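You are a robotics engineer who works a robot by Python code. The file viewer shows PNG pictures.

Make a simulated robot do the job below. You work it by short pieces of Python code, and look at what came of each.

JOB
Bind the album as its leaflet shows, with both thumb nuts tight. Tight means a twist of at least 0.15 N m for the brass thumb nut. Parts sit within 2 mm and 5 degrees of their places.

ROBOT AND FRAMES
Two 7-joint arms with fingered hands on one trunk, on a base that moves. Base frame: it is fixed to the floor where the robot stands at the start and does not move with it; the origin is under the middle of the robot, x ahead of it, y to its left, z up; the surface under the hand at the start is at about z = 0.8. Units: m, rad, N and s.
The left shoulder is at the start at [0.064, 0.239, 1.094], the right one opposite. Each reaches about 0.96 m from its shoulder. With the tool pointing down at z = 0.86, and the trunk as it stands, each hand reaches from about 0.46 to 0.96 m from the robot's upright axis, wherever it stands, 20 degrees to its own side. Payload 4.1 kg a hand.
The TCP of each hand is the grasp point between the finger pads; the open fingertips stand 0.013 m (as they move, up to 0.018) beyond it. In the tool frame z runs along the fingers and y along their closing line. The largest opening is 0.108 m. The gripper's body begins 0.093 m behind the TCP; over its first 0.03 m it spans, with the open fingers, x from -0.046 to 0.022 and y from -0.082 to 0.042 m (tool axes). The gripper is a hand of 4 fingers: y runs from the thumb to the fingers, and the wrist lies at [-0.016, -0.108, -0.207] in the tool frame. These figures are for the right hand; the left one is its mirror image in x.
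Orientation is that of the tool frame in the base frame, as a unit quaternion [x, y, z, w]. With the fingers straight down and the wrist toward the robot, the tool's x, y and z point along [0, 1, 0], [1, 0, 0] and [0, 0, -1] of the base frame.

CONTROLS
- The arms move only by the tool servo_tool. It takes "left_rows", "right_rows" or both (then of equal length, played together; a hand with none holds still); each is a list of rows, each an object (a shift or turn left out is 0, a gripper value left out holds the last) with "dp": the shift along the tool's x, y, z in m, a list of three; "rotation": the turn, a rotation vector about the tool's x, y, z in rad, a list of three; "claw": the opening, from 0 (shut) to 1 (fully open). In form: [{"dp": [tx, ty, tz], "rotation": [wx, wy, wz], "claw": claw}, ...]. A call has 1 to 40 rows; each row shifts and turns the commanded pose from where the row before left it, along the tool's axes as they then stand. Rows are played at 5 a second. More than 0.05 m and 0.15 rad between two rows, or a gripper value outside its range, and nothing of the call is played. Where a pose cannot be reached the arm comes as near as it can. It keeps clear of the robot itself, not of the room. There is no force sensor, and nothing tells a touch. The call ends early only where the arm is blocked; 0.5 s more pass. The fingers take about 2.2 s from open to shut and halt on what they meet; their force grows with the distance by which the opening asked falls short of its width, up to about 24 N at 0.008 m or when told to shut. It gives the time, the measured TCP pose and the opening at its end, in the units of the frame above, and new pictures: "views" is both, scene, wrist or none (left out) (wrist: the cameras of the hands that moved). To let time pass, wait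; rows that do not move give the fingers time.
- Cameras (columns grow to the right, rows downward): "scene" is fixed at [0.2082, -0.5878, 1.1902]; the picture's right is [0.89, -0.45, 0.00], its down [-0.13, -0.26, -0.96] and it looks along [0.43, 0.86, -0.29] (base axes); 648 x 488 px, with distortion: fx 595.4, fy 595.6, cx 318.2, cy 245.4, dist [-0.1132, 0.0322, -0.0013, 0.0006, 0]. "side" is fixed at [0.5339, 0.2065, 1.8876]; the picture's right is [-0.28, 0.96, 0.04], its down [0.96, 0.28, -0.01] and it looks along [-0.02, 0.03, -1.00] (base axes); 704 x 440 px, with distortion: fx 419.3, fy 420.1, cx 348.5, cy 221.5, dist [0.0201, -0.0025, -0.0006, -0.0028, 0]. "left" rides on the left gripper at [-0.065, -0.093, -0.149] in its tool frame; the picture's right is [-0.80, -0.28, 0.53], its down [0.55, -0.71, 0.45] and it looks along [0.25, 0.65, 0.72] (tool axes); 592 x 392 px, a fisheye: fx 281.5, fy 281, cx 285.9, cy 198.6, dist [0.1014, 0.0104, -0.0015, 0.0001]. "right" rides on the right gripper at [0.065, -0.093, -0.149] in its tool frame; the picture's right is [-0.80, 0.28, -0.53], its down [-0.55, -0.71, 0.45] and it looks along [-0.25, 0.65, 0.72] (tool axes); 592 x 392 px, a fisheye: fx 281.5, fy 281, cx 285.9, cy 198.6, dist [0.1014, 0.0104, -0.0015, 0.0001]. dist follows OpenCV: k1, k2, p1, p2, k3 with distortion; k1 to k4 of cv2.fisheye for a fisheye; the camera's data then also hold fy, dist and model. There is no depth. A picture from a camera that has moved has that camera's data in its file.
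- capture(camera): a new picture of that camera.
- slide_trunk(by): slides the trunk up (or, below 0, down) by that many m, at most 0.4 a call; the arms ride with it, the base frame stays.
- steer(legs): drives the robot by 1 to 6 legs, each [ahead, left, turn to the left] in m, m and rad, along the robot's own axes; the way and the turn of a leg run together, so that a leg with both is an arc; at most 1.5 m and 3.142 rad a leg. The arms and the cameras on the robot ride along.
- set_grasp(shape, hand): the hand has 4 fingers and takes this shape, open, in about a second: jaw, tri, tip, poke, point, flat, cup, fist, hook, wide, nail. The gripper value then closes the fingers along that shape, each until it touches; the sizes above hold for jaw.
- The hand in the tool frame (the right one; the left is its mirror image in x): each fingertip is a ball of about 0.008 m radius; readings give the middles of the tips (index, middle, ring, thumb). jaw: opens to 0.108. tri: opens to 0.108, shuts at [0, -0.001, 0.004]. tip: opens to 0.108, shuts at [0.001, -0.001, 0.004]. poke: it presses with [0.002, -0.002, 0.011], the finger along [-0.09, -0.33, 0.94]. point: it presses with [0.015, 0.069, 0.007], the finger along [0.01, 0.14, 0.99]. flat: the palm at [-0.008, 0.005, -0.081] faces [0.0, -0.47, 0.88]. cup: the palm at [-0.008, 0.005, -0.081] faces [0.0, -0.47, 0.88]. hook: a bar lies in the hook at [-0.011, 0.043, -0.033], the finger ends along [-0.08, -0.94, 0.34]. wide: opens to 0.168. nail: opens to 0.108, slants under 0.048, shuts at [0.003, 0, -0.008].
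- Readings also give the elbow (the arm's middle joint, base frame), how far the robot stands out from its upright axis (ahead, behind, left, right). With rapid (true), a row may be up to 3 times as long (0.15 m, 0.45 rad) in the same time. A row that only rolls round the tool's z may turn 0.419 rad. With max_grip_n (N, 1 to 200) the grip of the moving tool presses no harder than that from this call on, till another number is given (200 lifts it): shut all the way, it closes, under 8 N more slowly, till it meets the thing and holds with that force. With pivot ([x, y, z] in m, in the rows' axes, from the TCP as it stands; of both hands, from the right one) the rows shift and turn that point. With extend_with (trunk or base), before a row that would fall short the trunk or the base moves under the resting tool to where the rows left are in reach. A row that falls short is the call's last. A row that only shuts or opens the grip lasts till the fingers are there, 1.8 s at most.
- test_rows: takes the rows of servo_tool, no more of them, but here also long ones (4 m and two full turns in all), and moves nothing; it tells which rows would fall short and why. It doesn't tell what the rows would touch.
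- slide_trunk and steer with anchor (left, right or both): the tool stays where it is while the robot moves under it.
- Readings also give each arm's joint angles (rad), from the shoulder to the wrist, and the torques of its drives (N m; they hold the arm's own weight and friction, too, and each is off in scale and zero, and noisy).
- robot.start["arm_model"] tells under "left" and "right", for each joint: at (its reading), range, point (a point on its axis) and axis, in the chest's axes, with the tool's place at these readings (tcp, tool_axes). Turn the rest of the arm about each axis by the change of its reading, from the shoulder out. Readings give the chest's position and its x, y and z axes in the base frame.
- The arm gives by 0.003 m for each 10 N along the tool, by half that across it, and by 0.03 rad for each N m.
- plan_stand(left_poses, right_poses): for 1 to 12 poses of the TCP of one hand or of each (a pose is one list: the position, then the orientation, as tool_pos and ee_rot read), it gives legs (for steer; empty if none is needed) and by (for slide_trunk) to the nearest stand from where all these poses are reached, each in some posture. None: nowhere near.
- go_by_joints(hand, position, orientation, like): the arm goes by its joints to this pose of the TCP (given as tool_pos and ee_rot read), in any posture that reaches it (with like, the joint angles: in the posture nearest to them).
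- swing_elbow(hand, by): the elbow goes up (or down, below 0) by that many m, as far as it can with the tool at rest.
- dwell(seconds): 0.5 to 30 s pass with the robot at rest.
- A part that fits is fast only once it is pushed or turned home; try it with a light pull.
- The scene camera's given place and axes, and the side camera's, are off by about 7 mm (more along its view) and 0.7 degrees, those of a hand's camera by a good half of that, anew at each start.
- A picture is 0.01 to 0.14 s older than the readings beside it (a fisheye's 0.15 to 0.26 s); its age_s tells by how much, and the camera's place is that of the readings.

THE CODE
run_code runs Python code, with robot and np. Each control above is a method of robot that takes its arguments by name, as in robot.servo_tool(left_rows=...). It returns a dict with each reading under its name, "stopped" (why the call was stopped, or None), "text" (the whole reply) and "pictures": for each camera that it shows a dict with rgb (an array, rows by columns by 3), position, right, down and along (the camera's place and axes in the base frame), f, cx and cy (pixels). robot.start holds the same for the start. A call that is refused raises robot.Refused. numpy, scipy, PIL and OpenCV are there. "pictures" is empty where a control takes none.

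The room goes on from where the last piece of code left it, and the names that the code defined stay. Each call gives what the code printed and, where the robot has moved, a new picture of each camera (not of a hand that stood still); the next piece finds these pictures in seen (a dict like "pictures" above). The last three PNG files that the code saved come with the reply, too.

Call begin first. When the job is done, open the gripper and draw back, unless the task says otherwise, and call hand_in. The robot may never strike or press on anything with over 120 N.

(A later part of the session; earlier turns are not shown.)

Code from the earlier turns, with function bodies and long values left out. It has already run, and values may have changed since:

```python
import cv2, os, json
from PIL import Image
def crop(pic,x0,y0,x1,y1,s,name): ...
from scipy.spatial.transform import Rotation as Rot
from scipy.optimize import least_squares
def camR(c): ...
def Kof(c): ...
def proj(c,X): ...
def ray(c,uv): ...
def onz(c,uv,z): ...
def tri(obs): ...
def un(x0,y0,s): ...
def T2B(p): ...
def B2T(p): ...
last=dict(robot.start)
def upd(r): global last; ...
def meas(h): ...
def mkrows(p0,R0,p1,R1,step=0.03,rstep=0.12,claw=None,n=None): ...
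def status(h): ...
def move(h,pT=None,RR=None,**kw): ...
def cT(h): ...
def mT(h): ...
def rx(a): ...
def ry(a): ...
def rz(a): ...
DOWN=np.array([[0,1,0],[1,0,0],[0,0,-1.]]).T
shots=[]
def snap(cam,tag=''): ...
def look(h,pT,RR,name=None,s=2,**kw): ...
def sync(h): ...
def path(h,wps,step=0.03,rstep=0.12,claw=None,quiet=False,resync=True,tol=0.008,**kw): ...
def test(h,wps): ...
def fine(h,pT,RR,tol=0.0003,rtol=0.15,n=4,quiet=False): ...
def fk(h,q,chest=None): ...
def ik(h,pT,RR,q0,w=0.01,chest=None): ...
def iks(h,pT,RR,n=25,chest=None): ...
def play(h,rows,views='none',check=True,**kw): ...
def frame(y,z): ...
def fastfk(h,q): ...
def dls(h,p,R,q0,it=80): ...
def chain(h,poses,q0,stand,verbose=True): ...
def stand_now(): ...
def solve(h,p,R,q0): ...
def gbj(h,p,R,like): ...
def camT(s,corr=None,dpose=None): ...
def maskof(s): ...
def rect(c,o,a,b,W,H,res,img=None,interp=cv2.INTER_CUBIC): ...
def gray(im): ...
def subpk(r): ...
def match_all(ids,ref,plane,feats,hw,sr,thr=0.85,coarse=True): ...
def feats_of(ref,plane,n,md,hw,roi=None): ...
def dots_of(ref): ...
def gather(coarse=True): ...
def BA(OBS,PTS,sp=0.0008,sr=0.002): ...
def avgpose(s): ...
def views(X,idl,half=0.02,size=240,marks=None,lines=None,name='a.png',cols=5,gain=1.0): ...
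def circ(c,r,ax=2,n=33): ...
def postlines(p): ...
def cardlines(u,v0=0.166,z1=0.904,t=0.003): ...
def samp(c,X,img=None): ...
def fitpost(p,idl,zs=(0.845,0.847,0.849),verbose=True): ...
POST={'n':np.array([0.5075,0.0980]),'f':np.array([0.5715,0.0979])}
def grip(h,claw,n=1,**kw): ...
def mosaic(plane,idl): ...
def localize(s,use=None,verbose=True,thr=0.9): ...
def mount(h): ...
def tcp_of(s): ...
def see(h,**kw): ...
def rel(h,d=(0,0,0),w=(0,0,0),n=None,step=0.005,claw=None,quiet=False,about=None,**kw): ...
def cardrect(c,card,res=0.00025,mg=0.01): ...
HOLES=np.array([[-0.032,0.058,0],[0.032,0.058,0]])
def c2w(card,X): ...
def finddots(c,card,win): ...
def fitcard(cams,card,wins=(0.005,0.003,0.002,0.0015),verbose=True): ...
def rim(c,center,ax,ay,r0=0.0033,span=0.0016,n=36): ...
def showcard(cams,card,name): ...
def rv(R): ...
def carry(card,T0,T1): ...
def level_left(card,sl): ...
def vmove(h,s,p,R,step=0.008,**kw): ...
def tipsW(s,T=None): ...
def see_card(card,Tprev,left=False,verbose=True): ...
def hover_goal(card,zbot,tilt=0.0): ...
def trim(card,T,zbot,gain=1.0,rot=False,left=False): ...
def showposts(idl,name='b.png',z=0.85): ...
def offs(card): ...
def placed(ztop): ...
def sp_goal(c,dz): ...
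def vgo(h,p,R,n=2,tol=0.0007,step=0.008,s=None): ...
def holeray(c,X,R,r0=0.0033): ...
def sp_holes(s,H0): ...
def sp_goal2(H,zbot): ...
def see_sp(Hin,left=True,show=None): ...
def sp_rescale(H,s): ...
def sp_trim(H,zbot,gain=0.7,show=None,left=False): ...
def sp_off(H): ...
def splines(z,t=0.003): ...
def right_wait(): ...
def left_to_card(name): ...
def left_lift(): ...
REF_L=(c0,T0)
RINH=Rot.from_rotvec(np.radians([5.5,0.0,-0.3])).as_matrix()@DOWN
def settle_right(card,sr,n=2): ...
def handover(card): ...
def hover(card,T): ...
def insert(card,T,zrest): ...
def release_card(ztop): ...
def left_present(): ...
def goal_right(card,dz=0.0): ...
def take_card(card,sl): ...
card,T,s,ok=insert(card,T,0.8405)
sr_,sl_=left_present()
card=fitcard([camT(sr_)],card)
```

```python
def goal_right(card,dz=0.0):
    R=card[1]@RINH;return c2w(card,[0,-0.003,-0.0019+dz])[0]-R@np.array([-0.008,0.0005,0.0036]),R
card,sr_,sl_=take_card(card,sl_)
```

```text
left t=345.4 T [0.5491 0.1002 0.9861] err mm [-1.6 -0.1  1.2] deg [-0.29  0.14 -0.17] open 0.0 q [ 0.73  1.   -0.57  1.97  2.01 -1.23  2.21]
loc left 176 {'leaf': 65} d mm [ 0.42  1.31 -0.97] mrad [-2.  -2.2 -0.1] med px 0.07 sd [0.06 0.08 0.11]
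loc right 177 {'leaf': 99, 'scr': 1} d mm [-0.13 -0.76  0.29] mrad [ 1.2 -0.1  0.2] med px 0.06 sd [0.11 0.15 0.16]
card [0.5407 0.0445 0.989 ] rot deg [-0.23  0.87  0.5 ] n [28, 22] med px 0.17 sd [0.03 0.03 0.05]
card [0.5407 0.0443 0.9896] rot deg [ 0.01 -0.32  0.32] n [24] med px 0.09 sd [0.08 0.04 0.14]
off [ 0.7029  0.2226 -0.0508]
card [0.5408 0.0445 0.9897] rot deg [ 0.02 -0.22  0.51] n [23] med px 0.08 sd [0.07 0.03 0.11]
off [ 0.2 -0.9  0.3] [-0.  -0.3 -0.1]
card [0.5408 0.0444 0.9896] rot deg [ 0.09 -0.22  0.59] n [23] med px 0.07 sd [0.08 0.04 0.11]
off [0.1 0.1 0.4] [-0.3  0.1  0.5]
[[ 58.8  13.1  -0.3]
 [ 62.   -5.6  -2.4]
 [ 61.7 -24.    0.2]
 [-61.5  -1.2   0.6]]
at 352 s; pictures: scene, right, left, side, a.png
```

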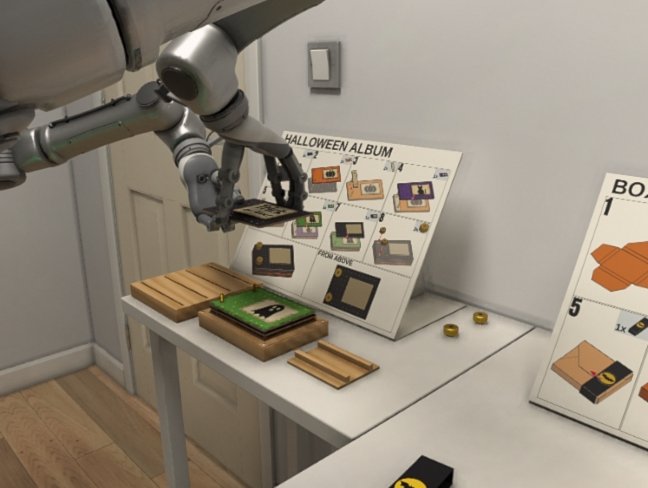

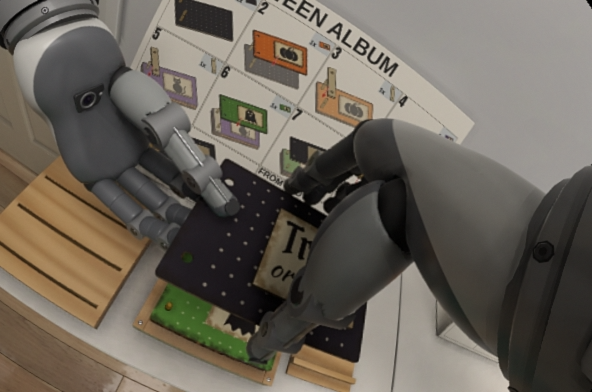

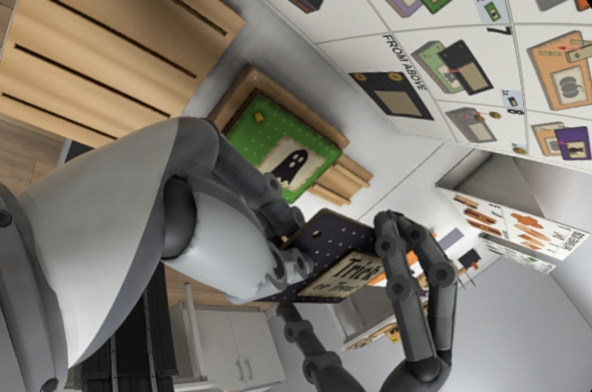

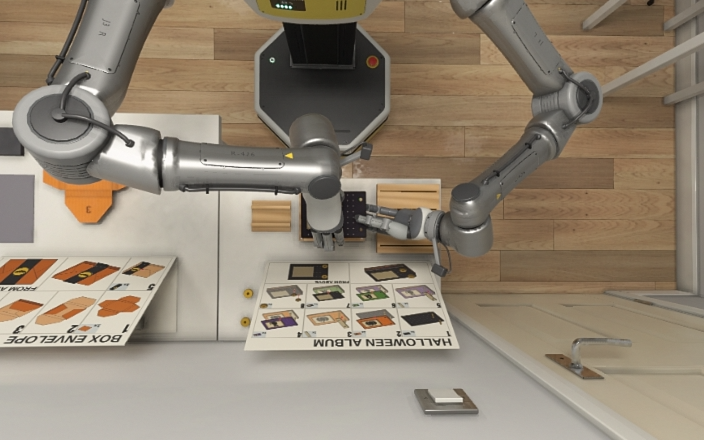

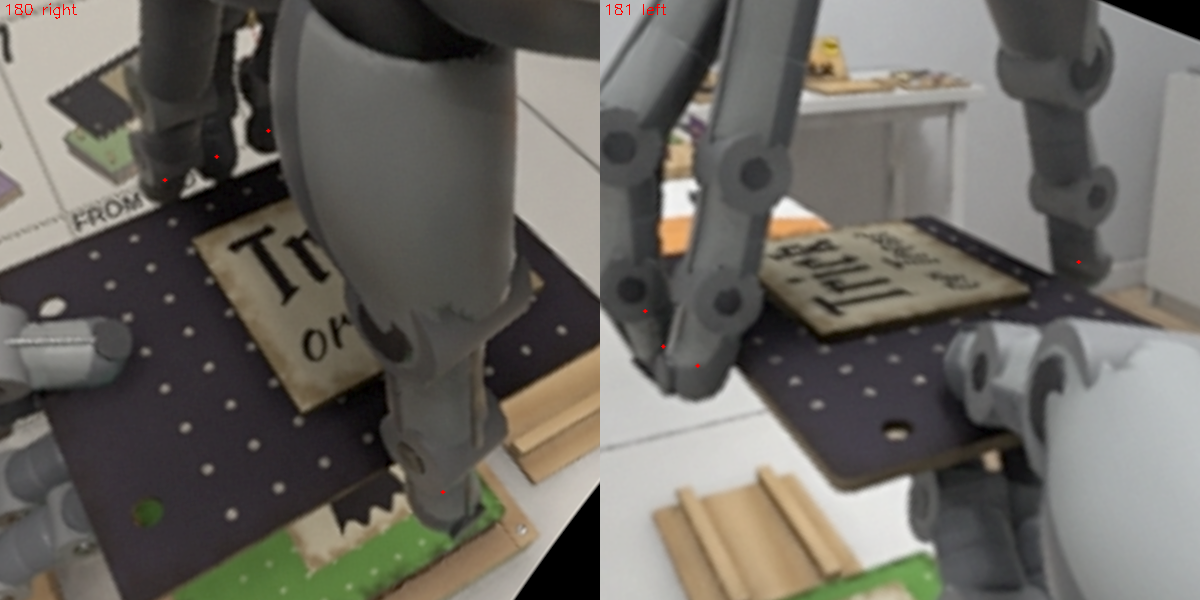

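```python
card,T,s=handover(card)
rel('left',[0.012,0.05,0],step=0.015,quiet=True)
card,T,s=hover(card,T)
```

```text
right open 0.1004 tips [[9.7, 55.8, 4.3], [-10.5, 57.3, 3.4], [-27.8, 55.8, 0.3], [-6.4, -56.7, 2.4]]
right open 0.0998 tips [[7.1, 56.1, 5.6], [-10.5, 56.3, 6.2], [-27.9, 54.5, -0.1], [-7.5, -54.7, 3.1]]
card [0.541  0.0445 0.9884] rot deg [1.92 1.58 0.45] n [23] med px 0.09 sd [0.08 0.04 0.12]
[[ 55.5  11.7   0.6]
 [ 55.6  -5.8  -1.2]
 [ 53.5 -23.6   3.8]
 [-55.4  -2.1  -1.5]]
left open 0.0181 tips [[-8.4, 15.9, 4.3], [10.3, 16.9, 4.4], [27.6, 16.3, -0.5], [-0.1, -17.0, 3.7]]
183 t 355.2 hole-post n [-0.31  4.66] f [-0.37  5.  ] zbot [985.3 982.6] rot [1.63 2.43 0.17] in hand [52.4 -1.4 14.1] [-4.23  2.68  0.46] tcp [540.4  49.2 992.6]
184 t 357.8 hole-post n [-31.76  10.79] f [-45.98  16.21] zbot [1059.7 1019.8] rot [-2.62 38.47  6.06] in hand [ 66.7 -39.8 -40.8] [-8.21 38.41  8.18] tcp [540.5  49.2 992.5]
STOPPED: stopped in row 12 (right hand): the arm was blocked; the commanded pose is now the measured one
NOTE ['stopped in row 12 (right hand): the arm was blocked; the commanded pose is now the measured one']
right t=361.3 T [0.5824 0.0352 0.8845] err mm [0. 0. 0.] deg [0. 0. 0.] open 0.095 q [ 1.73  0.36 -1.88  2.01 -2.73  1.62 -0.7 ]
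Traceback (most recent call last):
  File "code65", line 4, in <module>
    card,T,s=hover(card,T)
             ~~~~~^^^^^^^^
  File "code52", line 6, in hover
    d,w,H=hover_goal(card,0.864);rel('right',d,w,about=H,step=0.015,quiet=True);upd(robot.dwell(seconds=0.5))
                                 ~~~^^^^^^^^^^^^^^^^^^^^^^^^^^^^^^^^^^^^^^^^^^^
  File "code24", line 7, in rel
    r=play(h,rows,**kw);cmd[h]=(T2B(p1),RT@D@R)
  File "code8", line 14, in play
    sync(h);status(h);raise RuntimeError('stopped')
                      ^^^^^^^^^^^^^^^^^^^^^^^^^^^^^
RuntimeError: stopped
at 362 s; pictures: scene, right, left, side
```

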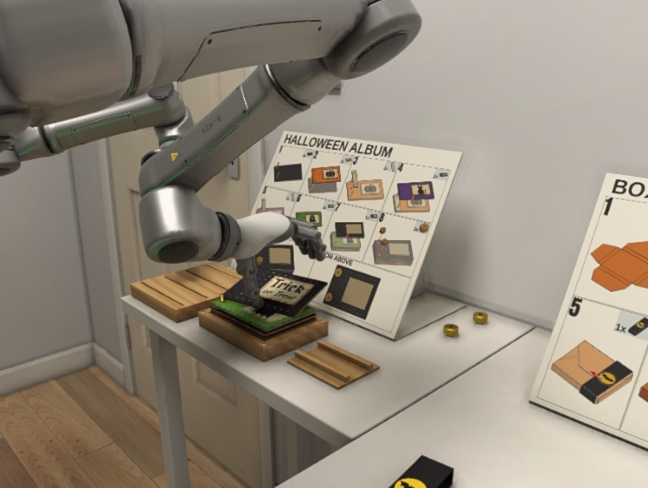

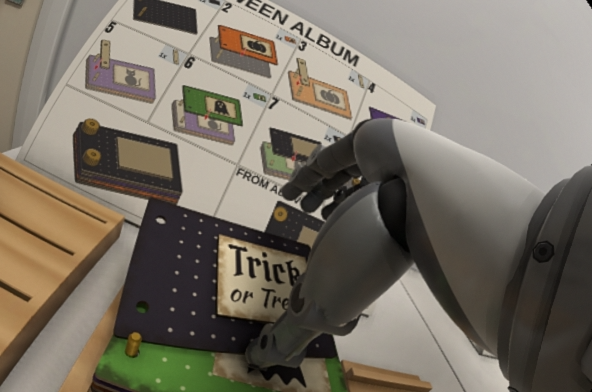

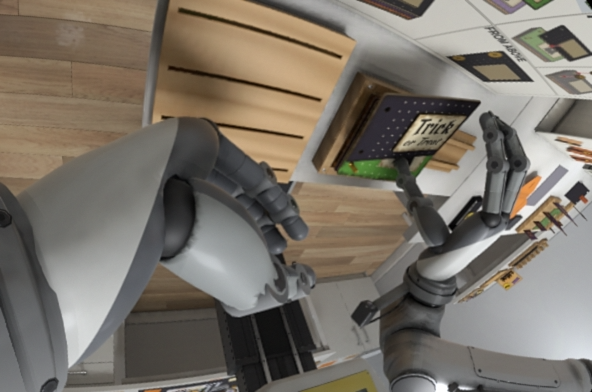

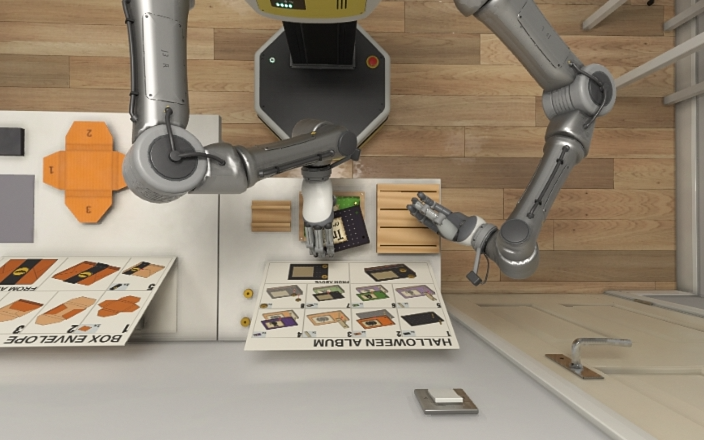

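```python
print(last['text'])
Image.fromarray(np.hstack([shots[183]['rgb'],shots[184]['rgb']])).save('a.png')
s=see('right');sl_=see('left');sc=snap('scene');sd=snap('side')
print(tcp_of(s),tipsW(s),last['right_joint torques'])
views([0.56,0.05,0.855],[s['id'],sl_['id'],sc['id'],sd['id']],0.10,700,name='b.png',cols=2,marks=list(tipsW(s))+[[*POST[k],0.854] for k in'nf'])
```

```text
time: 361.3
left_tool_pos: [0.4341, 0.3631, 0.9678]
left_ee_rot: [-0.112, -0.696, 0.701, 0.113]
left_opening: 0.0181
left_shape: jaw
left_fingertips: [[-0.0084, 0.0159, 0.0043], [0.0103, 0.0169, 0.0044], [0.0276, 0.0163, -0.0005], [-0.0001, -0.017, 0.0037]]
left_joint angles: [0.738, 1.047, -0.545, 1.676, 2.203, -1.716, 1.737]
left_joint torques: [22.19, 20.75, 4.61, 3.05, 0.46, 0.03, -0.05]
left_elbow: [0.1404, 0.5964, 1.0675]
right_tool_pos: [0.5484, 0.1992, 0.8845]
right_ee_rot: [0.6, 0.751, 0.254, 0.102]
right_opening: 0.095
right_shape: jaw
right_fingertips: [[0.0089, 0.0537, 0.0047], [-0.0099, 0.0532, 0.0041], [-0.0286, 0.0547, 0.001], [-0.0071, -0.0615, 0.0012]]
right_joint angles: [1.728, 0.361, -1.883, 2.011, -2.731, 1.625, -0.698]
right_joint torques: [21.3, 7.39, 6.67, -0.94, -0.59, 0.99, 0.3]
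right_elbow: [0.5148, -0.068, 1.2456]
right joints allow a turn about the tool's z of: [5.411, -0.349]
trunk travel left (down, up): [-0.682, 0.258]
robot x, y, heading: [0.0023, -0.0031, 0.287]
stands out: [0.688, 0.289, 0.618, 0.304]
chest position: [0.0044, 0.003, 1.1752]
chest axes: [[0.9599, 0.2805, -0.0038], [-0.2805, 0.9599, -0.0017], [0.0031, 0.0027, 1.0]]
stopped in row 12 (right hand): the arm was blocked; the commanded pose is now the measured one
loc right 185 {'leaf': 99} d mm [-0.24 -0.85  0.93] mrad [ 1.1 -4.4 -0.9] med px 0.06 sd [0.11 0.08 0.12]
loc left 186 {'leaf': 38} d mm [ 0.17  0.35 -0.89] mrad [-1.9 -1.8  1.8] med px 0.07 sd [0.13 0.17 0.24]
(array([0.5812, 0.0344, 0.8861]), array([[ 0.022 ,  0.8528,  0.5217],
       [ 0.988 , -0.0983,  0.119 ],
       [ 0.1528,  0.5129, -0.8448]])) [[0.6297 0.0384 0.911 ]
 [0.6285 0.0199 0.9084]
 [0.6278 0.0009 0.9089]
 [0.5292 0.0335 0.8524]] [21.3, 7.39, 6.67, -0.94, -0.59, 0.99, 0.3]
at 362 s; pictures: a.png, b.png
```

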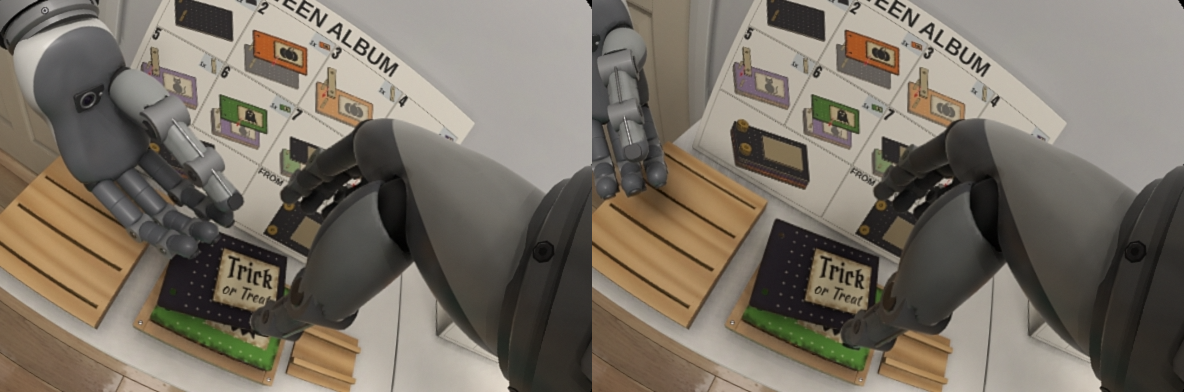

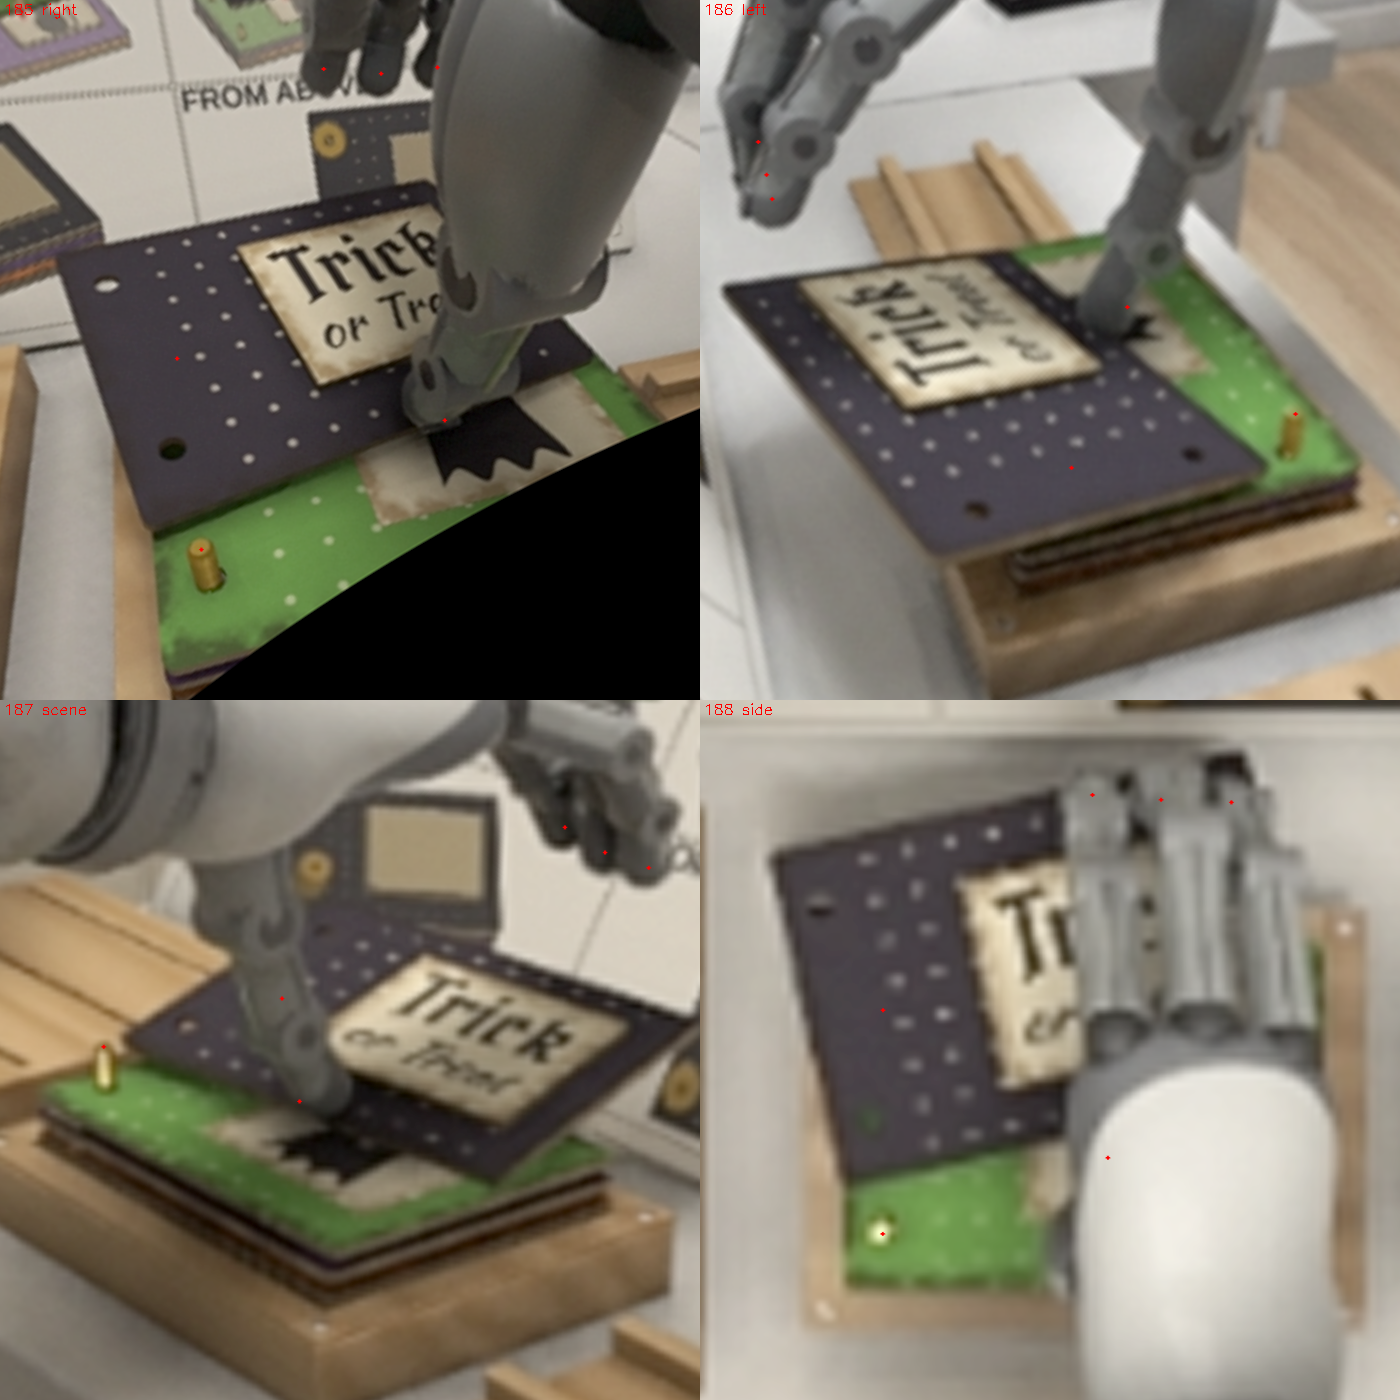

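```python
def pnp_init(c,pairs,card0):
    def mk(x): return (card0[0]+x[:3]*1e-3,cv2.Rodrigues(x[3:]*1e-2)[0]@card0[1])
    s_=least_squares(lambda x:np.r_[np.concatenate([proj(c,c2w(mk(x),X_))[0]-np.array(uv) for X_,uv in pairs]),x/200],np.zeros(6));print('pnp res',np.abs(s_.fun).max());return mk(s_.x)
c0=(np.array([0.578,0.04,0.86]),rz(-12)@ry(-12))
cN=camT(s)
cnow=pnp_init(cN,[(HOLES[1],(160.5,219)),(HOLES[0],(142.5,306)),([.05,.07,0],(149,200)),([-.05,.07,0],(112,338)),([-.05,-.07,0],(338,356))],c0)
cnow=fitcard([cN],cnow);fitcard([camT(sl_)],cnow)
CORN=np.array([[.05,.07,-.003],[.05,-.07,-.003],[-.05,-.07,-.003],[-.05,.07,-.003]])
print('corners',c2w(cnow,CORN));print('thumb in card',(tipsW(s)[3]-cnow[0])@cnow[1]*1000,'post in card',(np.r_[POST['f'],0.854]-cnow[0])@cnow[1]*1000)
c4=camT(shots[184]);crop(shots[184],130,190,330,380,5,'a.png')
cold=pnp_init(c4,[([.05,.07,0],(184,219)),([-.05,.07,0],(152,304)),([.05,-.07,0],(288,256))],(np.array([0.57,0.04,0.852]),rz(-12)@rx(5)))
cold=fitcard([c4],cold);print(c2w(cold,CORN));print('post in card',(np.r_[POST['f'],0.854]-cold[0])@cold[1]*1000)
Image.fromarray(np.hstack([cardrect(cN,cnow),cardrect(c4,cold)])).save('b.png')
```

```text
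pnp res 1.9921339973816714
card [0.5771 0.051  0.8512] rot deg [  9.   -22.84  16.12] n [14] med px 0.51 sd [0.69 0.07 0.65]
card [0.5835 0.0959 0.8832] rot deg [ 12.95 -22.06   5.9 ] n [7] med px 0.37 sd [0.27 1.14 0.84]
corners [[ 0.6013  0.13    0.8753]
 [ 0.6433 -0.0029  0.8619]
 [ 0.5549 -0.0268  0.8216]
 [ 0.513   0.1061  0.835 ]]
thumb in card [-45.9057  -2.1155  21.9218] post in card [ 7.4147 46.4524 -5.0595]
pnp res 0.2916589445760451
card [0.5676 0.0546 0.8341] rot deg [  8.78 -22.22  10.45] n [13] med px 0.12 sd [0.35 0.12 0.67]
[[ 0.5998  0.1306  0.8587]
 [ 0.6285 -0.0055  0.8429]
 [ 0.5375 -0.0202  0.8041]
 [ 0.5088  0.1159  0.8199]]
post in card [17.6516 43.4861  8.8416]
at 362 s; pictures: a.png, b.png
```

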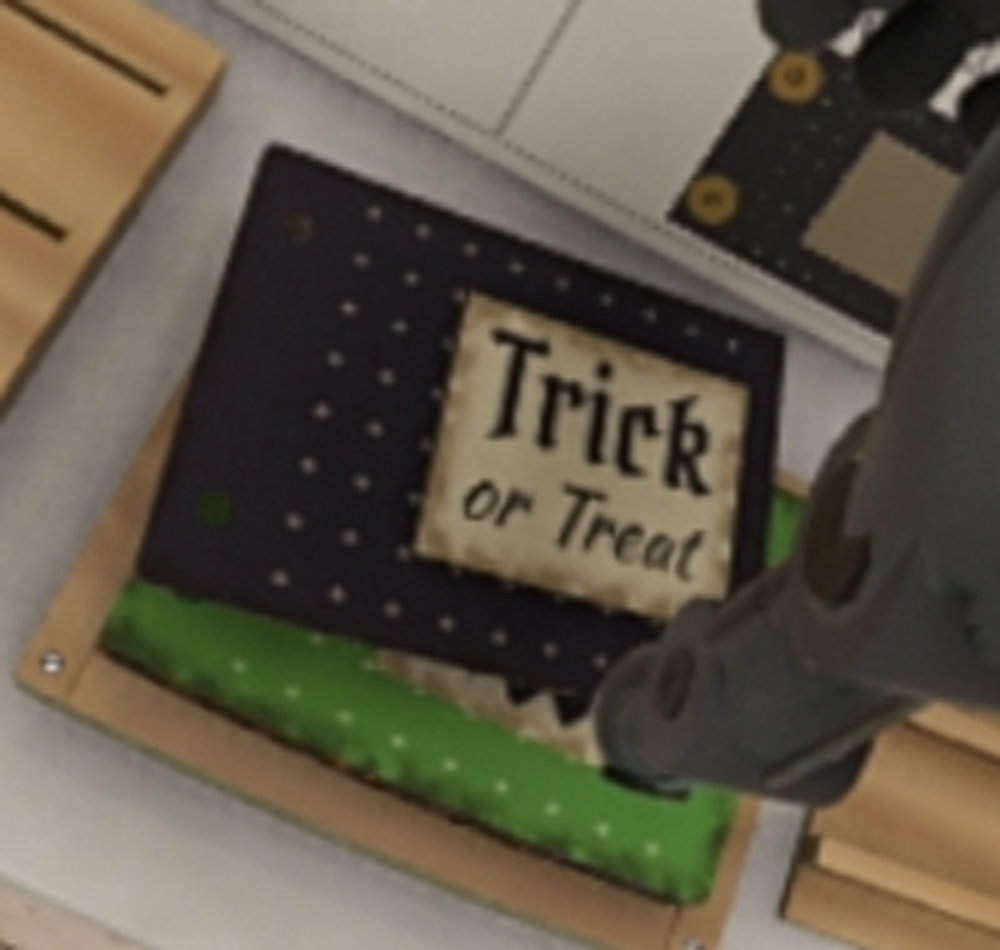

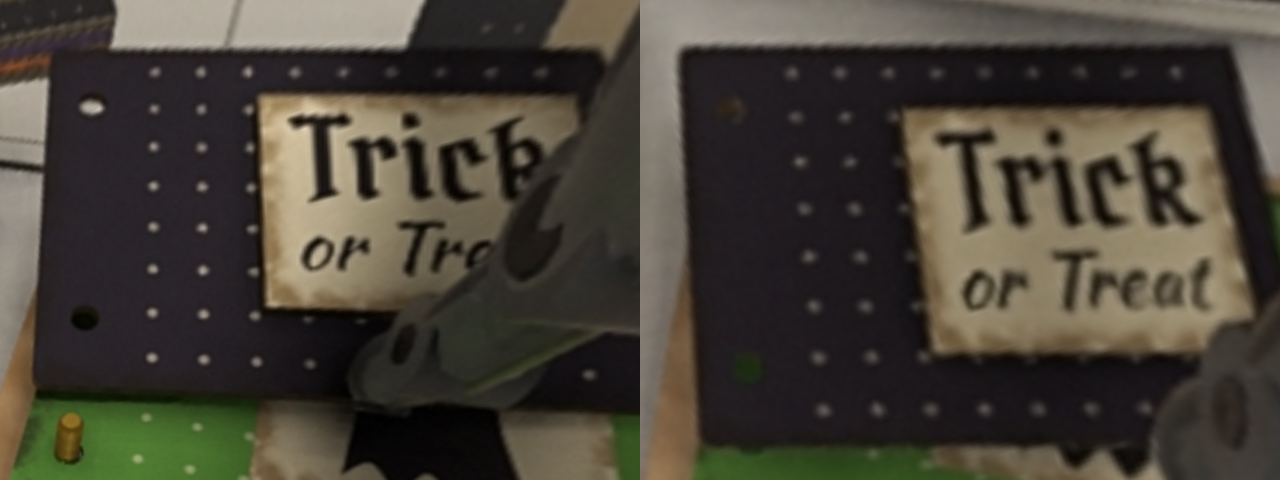

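```python
U=un(130,190,5)
cold=pnp_init(c4,[(HOLES[1],U(298,226)),(HOLES[0],U(214,508)),([.042,.042,0],U(374,213)),([-.042,.042,0],U(281,578)),([.042,-.054,0],U(733,345)),([-.042,-.03,0],U(599,660))],(np.array([0.57,0.04,0.852]),rz(12)@rx(5)))
cold=fitcard([c4],cold,wins=(0.003,0.002));print(c2w(cold,CORN));print('post in card',(np.r_[POST['f'],0.854]-cold[0])@cold[1]*1000)
cw=cnow;Rr=lambda x,y:proj(cN,c2w(cw,[0.06-y*.00025,0.08-x*.00025,0]))[0]
cnow=pnp_init(cN,[(HOLES[1],Rr(92,105)),(HOLES[0],Rr(85,318)),([.042,.042,0],Rr(155,72)),([-.042,.042,0],Rr(151,357)),([.042,-.054,0],Rr(542,72)),([-.042,-.054,0],Rr(590,375))],(np.array([0.578,0.04,0.86]),rz(12)@ry(-12)))
cnow=fitcard([cN],cnow,wins=(0.003,0.002));fitcard([camT(sl_)],cnow,wins=(0.003,0.002))
print('corners',c2w(cnow,CORN));print('thumb in card',(tipsW(s)[3]-cnow[0])@cnow[1]*1000,'post in card',(np.r_[POST['f'],0.854]-cnow[0])@cnow[1]*1000)
Image.fromarray(np.hstack([cardrect(cN,cnow),cardrect(c4,cold)])).save('b.png')
```

```text
pnp res 0.3392877314664986
card [0.5635 0.0519 0.8527] rot deg [ 7.38  0.66 12.54] n [28] med px 0.11 sd [0.14 0.05 0.36]
[[ 0.5971  0.1309  0.8589]
 [ 0.6273 -0.0046  0.8408]
 [ 0.5297 -0.0263  0.8406]
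 [ 0.4995  0.1092  0.8586]]
post in card [17.813  42.9174 -4.2911]
pnp res 0.3675379985256768
card [0.582  0.0517 0.8559] rot deg [  3.69 -10.17  11.99] n [26] med px 0.08 sd [0.13 0.03 0.1 ]
card [0.5824 0.0518 0.8558] rot deg [  3.55 -10.18  11.84] n [29] med px 0.16 sd [0.09 0.32 0.26]
corners [[ 0.6157  0.1303  0.8652]
 [ 0.6454 -0.0064  0.8589]
 [ 0.5492 -0.0264  0.8407]
 [ 0.5195  0.1102  0.847 ]]
thumb in card [-55.0211  -6.6766   6.9541] post in card [-1.1321 47.2497 -3.9004]
at 362 s; pictures: b.png
```

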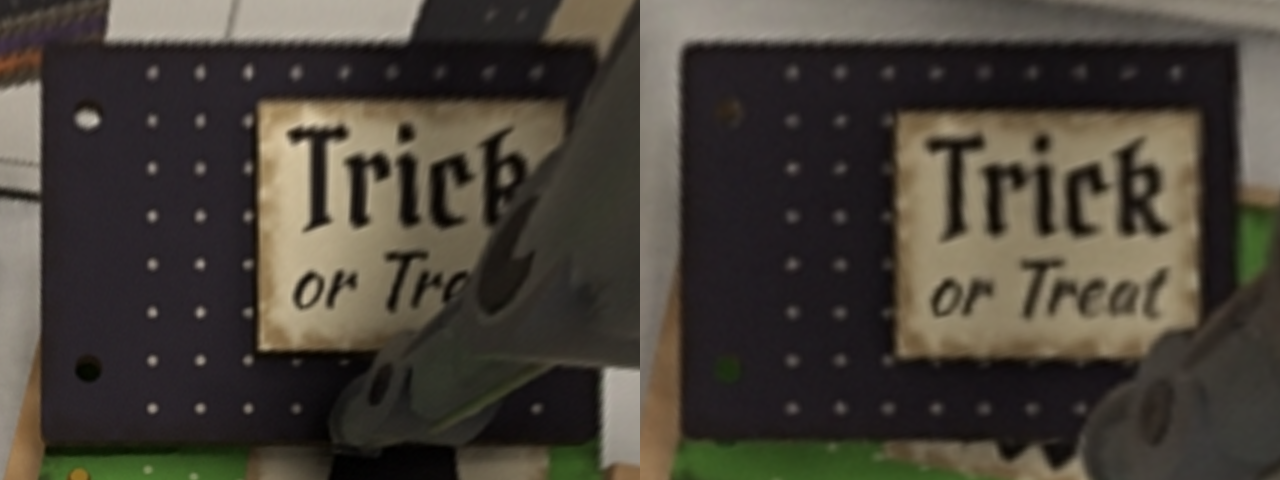

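```python
def fitcard_safe(cams,card,wins=(0.003,0.002,0.0015),nmin=15,maxd=0.006,maxr=5):
    c=fitcard(cams,card,wins=wins,verbose=False)
    n=sum(len(finddots(k,c,0.0008)) for k in cams)
    if n<nmin or np.linalg.norm(c[0]-card[0])>maxd or np.abs(rv(c[1]@card[1].T)).max()>maxr:
        raise RuntimeError('card fit doubtful: n=%d d=%s r=%s'%(n,c[0]-card[0],rv(c[1]@card[1].T)))
    return c
r=upd(robot.set_grasp(shape='tri',hand='left'));grip('left',0.12,2);grip('left',0.12,2)
be=np.radians(24)
RL=cnow[1]@frame([0,np.sin(be),-np.cos(be)],[0,-np.cos(be),-np.sin(be)])
RL=Rot.from_rotvec(np.radians(4)*cnow[1][:,1]).as_matrix()@RL
tipsL=np.array(last['left_fingertips'])
PLg=c2w(cnow,[0.029,0.056,-0.0017])[0]-RL@np.array([0,0,0.0035])
print(PLg,RL)
def dbox(X,lo,hi): return np.linalg.norm(np.maximum(0,np.maximum(np.array(lo)-X,X-np.array(hi))),axis=-1)
tw=PLg+tipsL@RL.T
print('tips in card',np.round((tw-cnow[0])@cnow[1]*1000,1))
print('dist to stack',dbox(tw,[.4895,-.03,.8],[.5895,.11,.841])*1000,'post',dbox(tw,[.5685,.095,.8],[.5745,.101,.854])*1000)
back=np.array([[x,y,z] for x in(-0.015,0.0,0.018,0.036) for y,z in((0.034,-0.012),(0.053,-0.035),(0.053,-0.06),(0.048,-0.09))])
bw=PLg+back@RL.T;print('rack',np.round(dbox(bw,[.455,.155,.8],[.635,.315,.82])*1000),'frame',np.round(dbox(bw,[.477,-.042,.8],[.602,.122,.8255])*1000))
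pre=PLg+cnow[1]@[0,0.035,0]
Wl=[([0.57,0.21,0.95],RL),(pre+[0,0.01,0.03],RL),(pre,RL),(PLg,RL)]
print(test('left',Wl))
s=see('right');print(fitcard_safe([camT(s)],cnow)[0])
```

```text
left open 0.0145 tips [[-8.9, 14.3, 4.2], [8.7, 14.1, 3.9], [26.7, -7.7, -60.1], [-0.1, -14.3, 3.5]]
left open 0.0144 tips [[-8.9, 14.3, 4.2], [8.7, 14.1, 3.9], [26.7, -7.7, -60.1], [-0.1, -14.3, 3.5]]
[0.5975 0.1153 0.8636] [[-0.972   0.0059  0.2348]
 [-0.206   0.459  -0.8642]
 [-0.1128 -0.8884 -0.4449]]
tips in card [[ 36.9  61.2 -15.6]
 [ 19.4  61.4 -14.1]
 [  4.7 111.   33. ]
 [ 30.   50.2  11.3]]
dist to stack [22.271   9.9193 71.7862 34.8764] post [37.8523 22.0224 70.8088 31.9278]
rack [23. 14. 25. 43. 23. 12. 23. 41. 24. 10. 21. 39. 26.  8. 19. 37.] frame [ 28.  52.  75. 103.  23.  48.  72. 100.  19.  44.  68.  95.  15.  41.  64.  91.]
every row is in reach
left fingertips at the last pose, as now bent (base frame): [[0.549, 0.287, 0.849], [0.533, 0.279, 0.847], [0.49, 0.309, 0.893], [0.544, 0.271, 0.873]]
loc right 189 {'leaf': 99} d mm [ 0.2  -0.37  0.11] mrad [ 0.2  0.3 -1.2] med px 0.06 sd [0.1  0.08 0.1 ]
[0.5839 0.0525 0.8559]
at 367 s; pictures: scene, left, side
```

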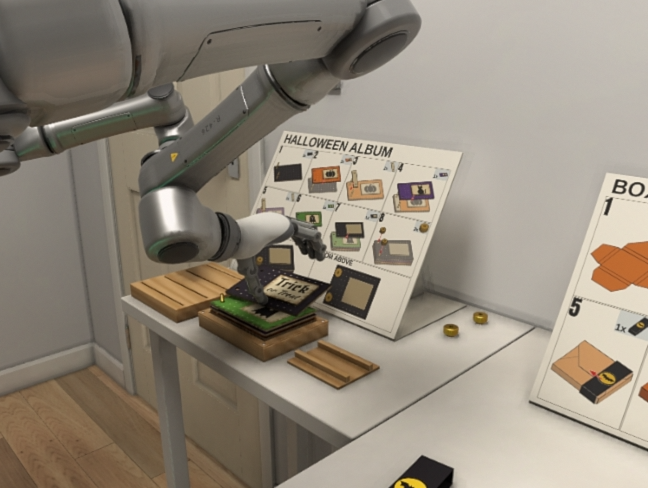

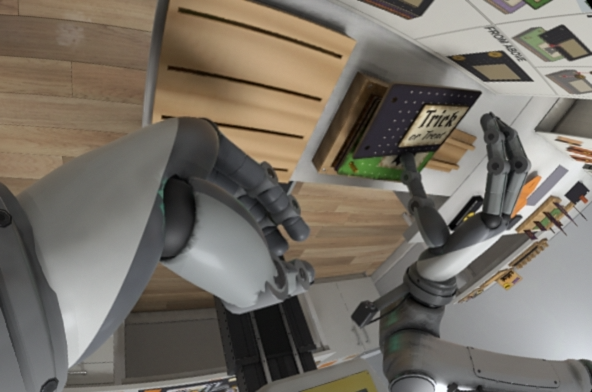

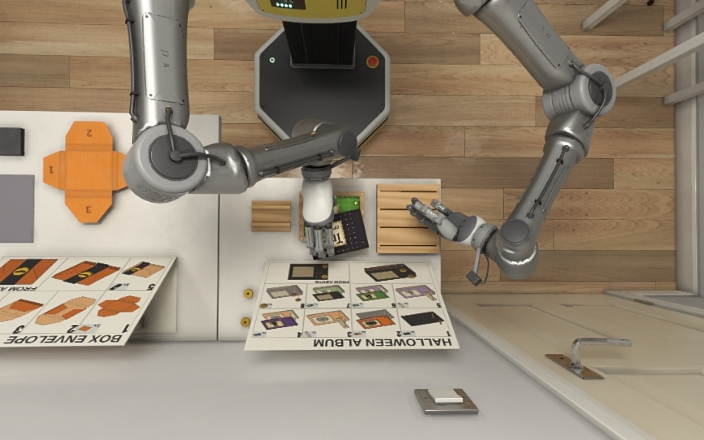

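```python
c2=fitcard([camT(s)],cnow,wins=(0.003,0.002))
print('thumb in card',(tipsW(s)[3]-c2[0])@c2[1]*1000,'thumb W',tipsW(s)[3],'post in card',(np.r_[POST['f'],0.854]-c2[0])@c2[1]*1000);print(c2w(c2,CORN),last['right_fingertips'],tcp_of(s)[0])
sl_=see('left');sc=snap('scene')
views(tipsW(s)[3],[185,186,187,s['id'],sl_['id'],sc['id']],0.035,450,name='b.png',cols=3)
```

```text
card [0.5839 0.0525 0.8559] rot deg [ 4.18 -9.5  12.84] n [26] med px 0.09 sd [0.14 0.03 0.11]
thumb in card [-49.7616  -6.6859   7.8697] thumb W [0.5363 0.0345 0.8547] post in card [-2.4365 46.8907 -4.0433]
[[ 0.6165  0.1316  0.8653]
 [ 0.6483 -0.0046  0.8578]
 [ 0.5521 -0.0261  0.8406]
 [ 0.5204  0.1101  0.8481]] [[0.0089, 0.0537, 0.0047], [-0.0099, 0.0532, 0.0041], [-0.0286, 0.0547, 0.001], [-0.0055, -0.0544, 0.0028]] [0.5813 0.0343 0.8859]
loc left 190 {'leaf': 38} d mm [ 0.18  0.38 -0.9 ] mrad [-0.7 -1.4  2.4] med px 0.07 sd [0.13 0.17 0.23]
at 367 s; pictures: b.png
```

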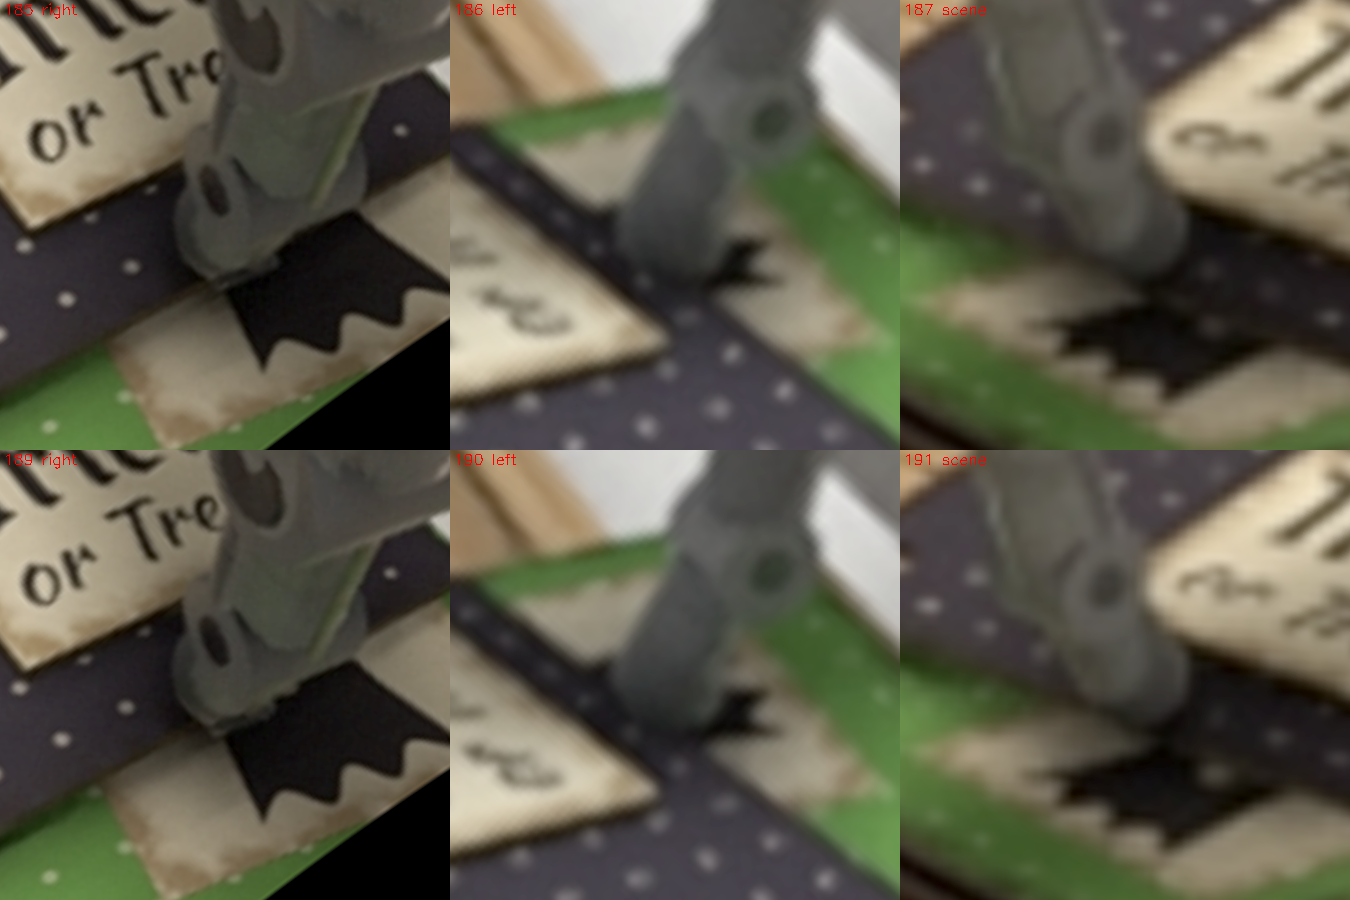

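```python
cnow=c2
def left_goal(c):
    RL=c[1]@frame([0,np.sin(be),-np.cos(be)],[0,-np.cos(be),-np.sin(be)])
    RL=Rot.from_rotvec(np.radians(3)*c[1][:,1]).as_matrix()@RL
    return c2w(c,[0.029,0.056,-0.0015])[0]-RL@np.array([0,0,0.0035]),RL
PLg,RL=left_goal(cnow);pre=PLg+cnow[1]@[0,0.032,0]
path('left',[([0.58,0.19,0.925],RL),(pre+[0,0,0.004],RL)],step=0.025,rstep=0.14);upd(robot.dwell(seconds=0.5))
s=see('right');cnow=fitcard_safe([camT(s)],cnow);print(cnow[0],rv(cnow[1]),(tipsW(s)[3]-cnow[0])@cnow[1]*1000)
sl_=see('left');print(np.round((tipsW(sl_)-cnow[0])@cnow[1]*1000,1))
views([0.59,0.12,0.86],[s['id'],sl_['id']],0.06,600,marks=tipsW(sl_),name='a.png')
```

```text
left t=369.6 T [0.5928 0.1468 0.8695] err mm [ 1.7 -0.6 -0.2] deg [ 0.36 -0.08  0.1 ] open 0.0144 q [ 0.68  1.01 -0.82  2.15  1.17 -1.22  2.9 ]
loc right 192 {'leaf': 94} d mm [ 0.17 -0.32  0.13] mrad [ 0.2  0.2 -1.1] med px 0.06 sd [0.11 0.09 0.1 ]
[0.5839 0.0525 0.8559] [ 4.1919 -9.5192 12.9503] [-49.8483  -6.6002   7.8788]
loc left 193 {'leaf': 61} d mm [-0.36  1.24 -0.8 ] mrad [-0.3 -1.2  1.2] med px 0.07 sd [0.04 0.04 0.08]
[[ 39.   92.9 -14. ]
 [ 21.4  93.1 -12.8]
 [  5.7 142.4  34.2]
 [ 31.2  81.8  14.1]]
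at 371 s; pictures: scene, left, side, a.png
```

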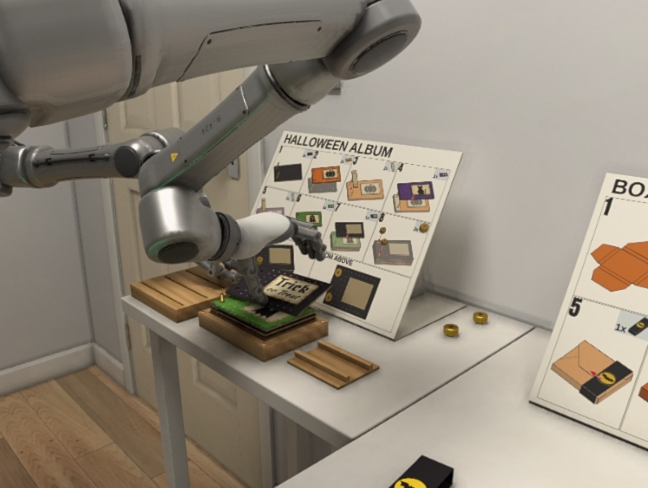

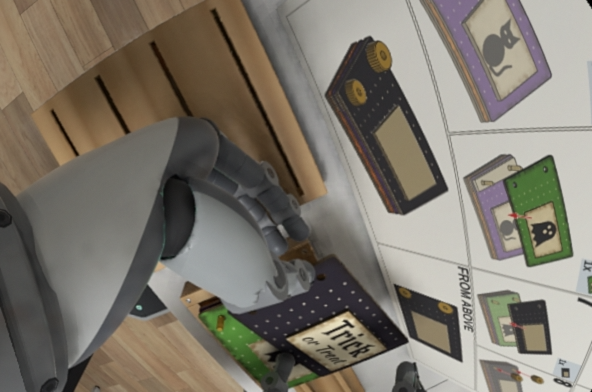

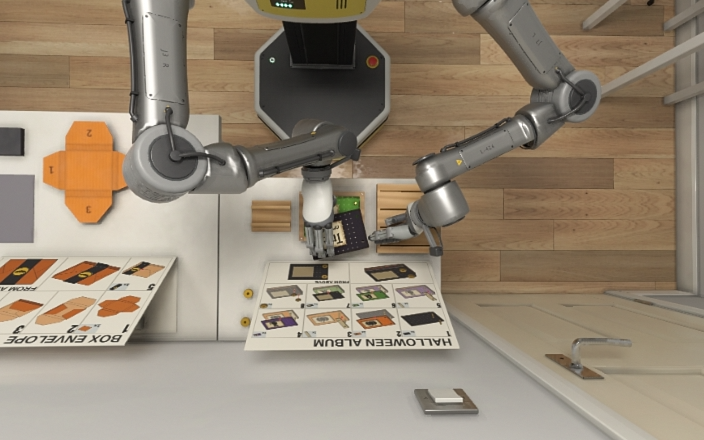

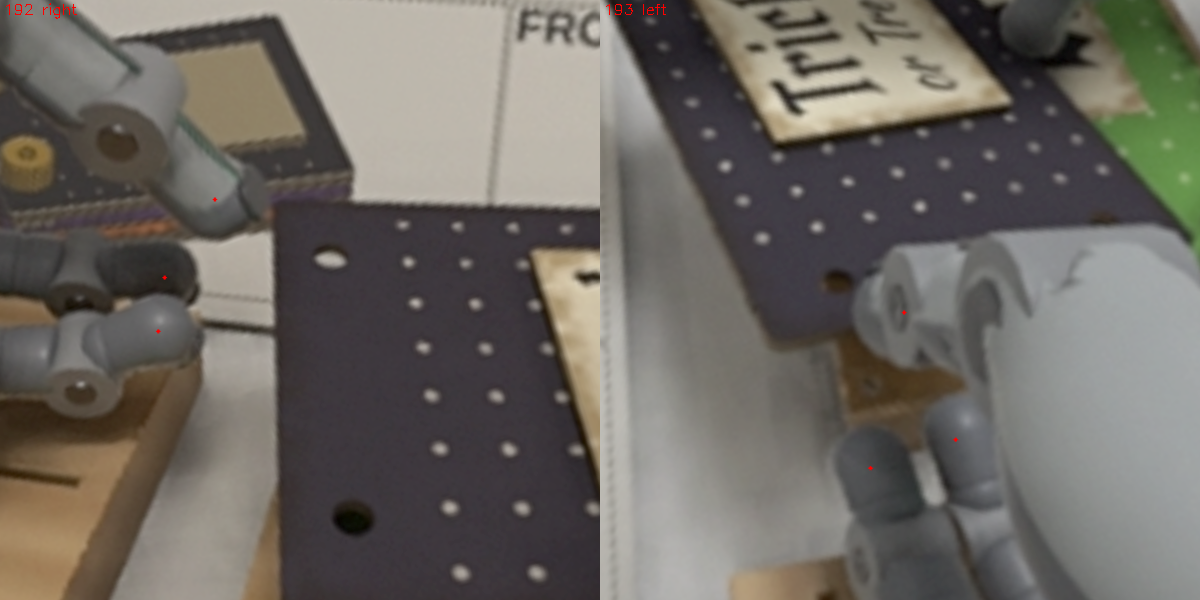

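```python
PLg,RL=left_goal(cnow);T0=tcp_of(sl_)
d=PLg-T0[0];dn=cnow[1][:,2]*(d@cnow[1][:,2]);print(dn*1000,(d-dn)*1000)
rel('left',dn,quiet=True);rel('left',d-dn,step=0.007);upd(robot.dwell(seconds=0.5))
s=see('right');cnow=fitcard_safe([camT(s)],cnow,nmin=12);print(cnow[0],rv(cnow[1]))
sl_=see('left');print(np.round((tipsW(sl_)-cnow[0])@cnow[1]*1000,1))
views([0.59,0.12,0.86],[s['id'],sl_['id']],0.06,600,marks=tipsW(sl_),name='a.png')
```

```text
[ 0.1995  0.1164 -1.261 ] [  5.5642 -31.0984  -1.99  ]
left t=372.7 T [0.5979 0.1157 0.865 ] err mm [ 1.  -0.8 -1.4] deg [ 0.36 -0.02  0.2 ] open 0.0144 q [ 0.71  0.93 -0.86  2.13  1.12 -1.25  2.94]
loc right 194 {'leaf': 88} d mm [ 0.17 -0.35  0.17] mrad [ 0.3  0.5 -1. ] med px 0.06 sd [0.13 0.09 0.11]
[0.5839 0.0525 0.8559] [ 4.2383 -9.4241 12.9841]
loc left 195 {'leaf': 57} d mm [-0.24  1.73 -0.52] mrad [ 0.5 -2.  -0.8] med px 0.08 sd [0.05 0.04 0.08]
[[ 37.1  62.4 -15.3]
 [ 19.5  62.6 -14.2]
 [  3.8 112.   32.8]
 [ 29.2  51.4  12.8]]
at 374 s; pictures: scene, left, side, a.png
```

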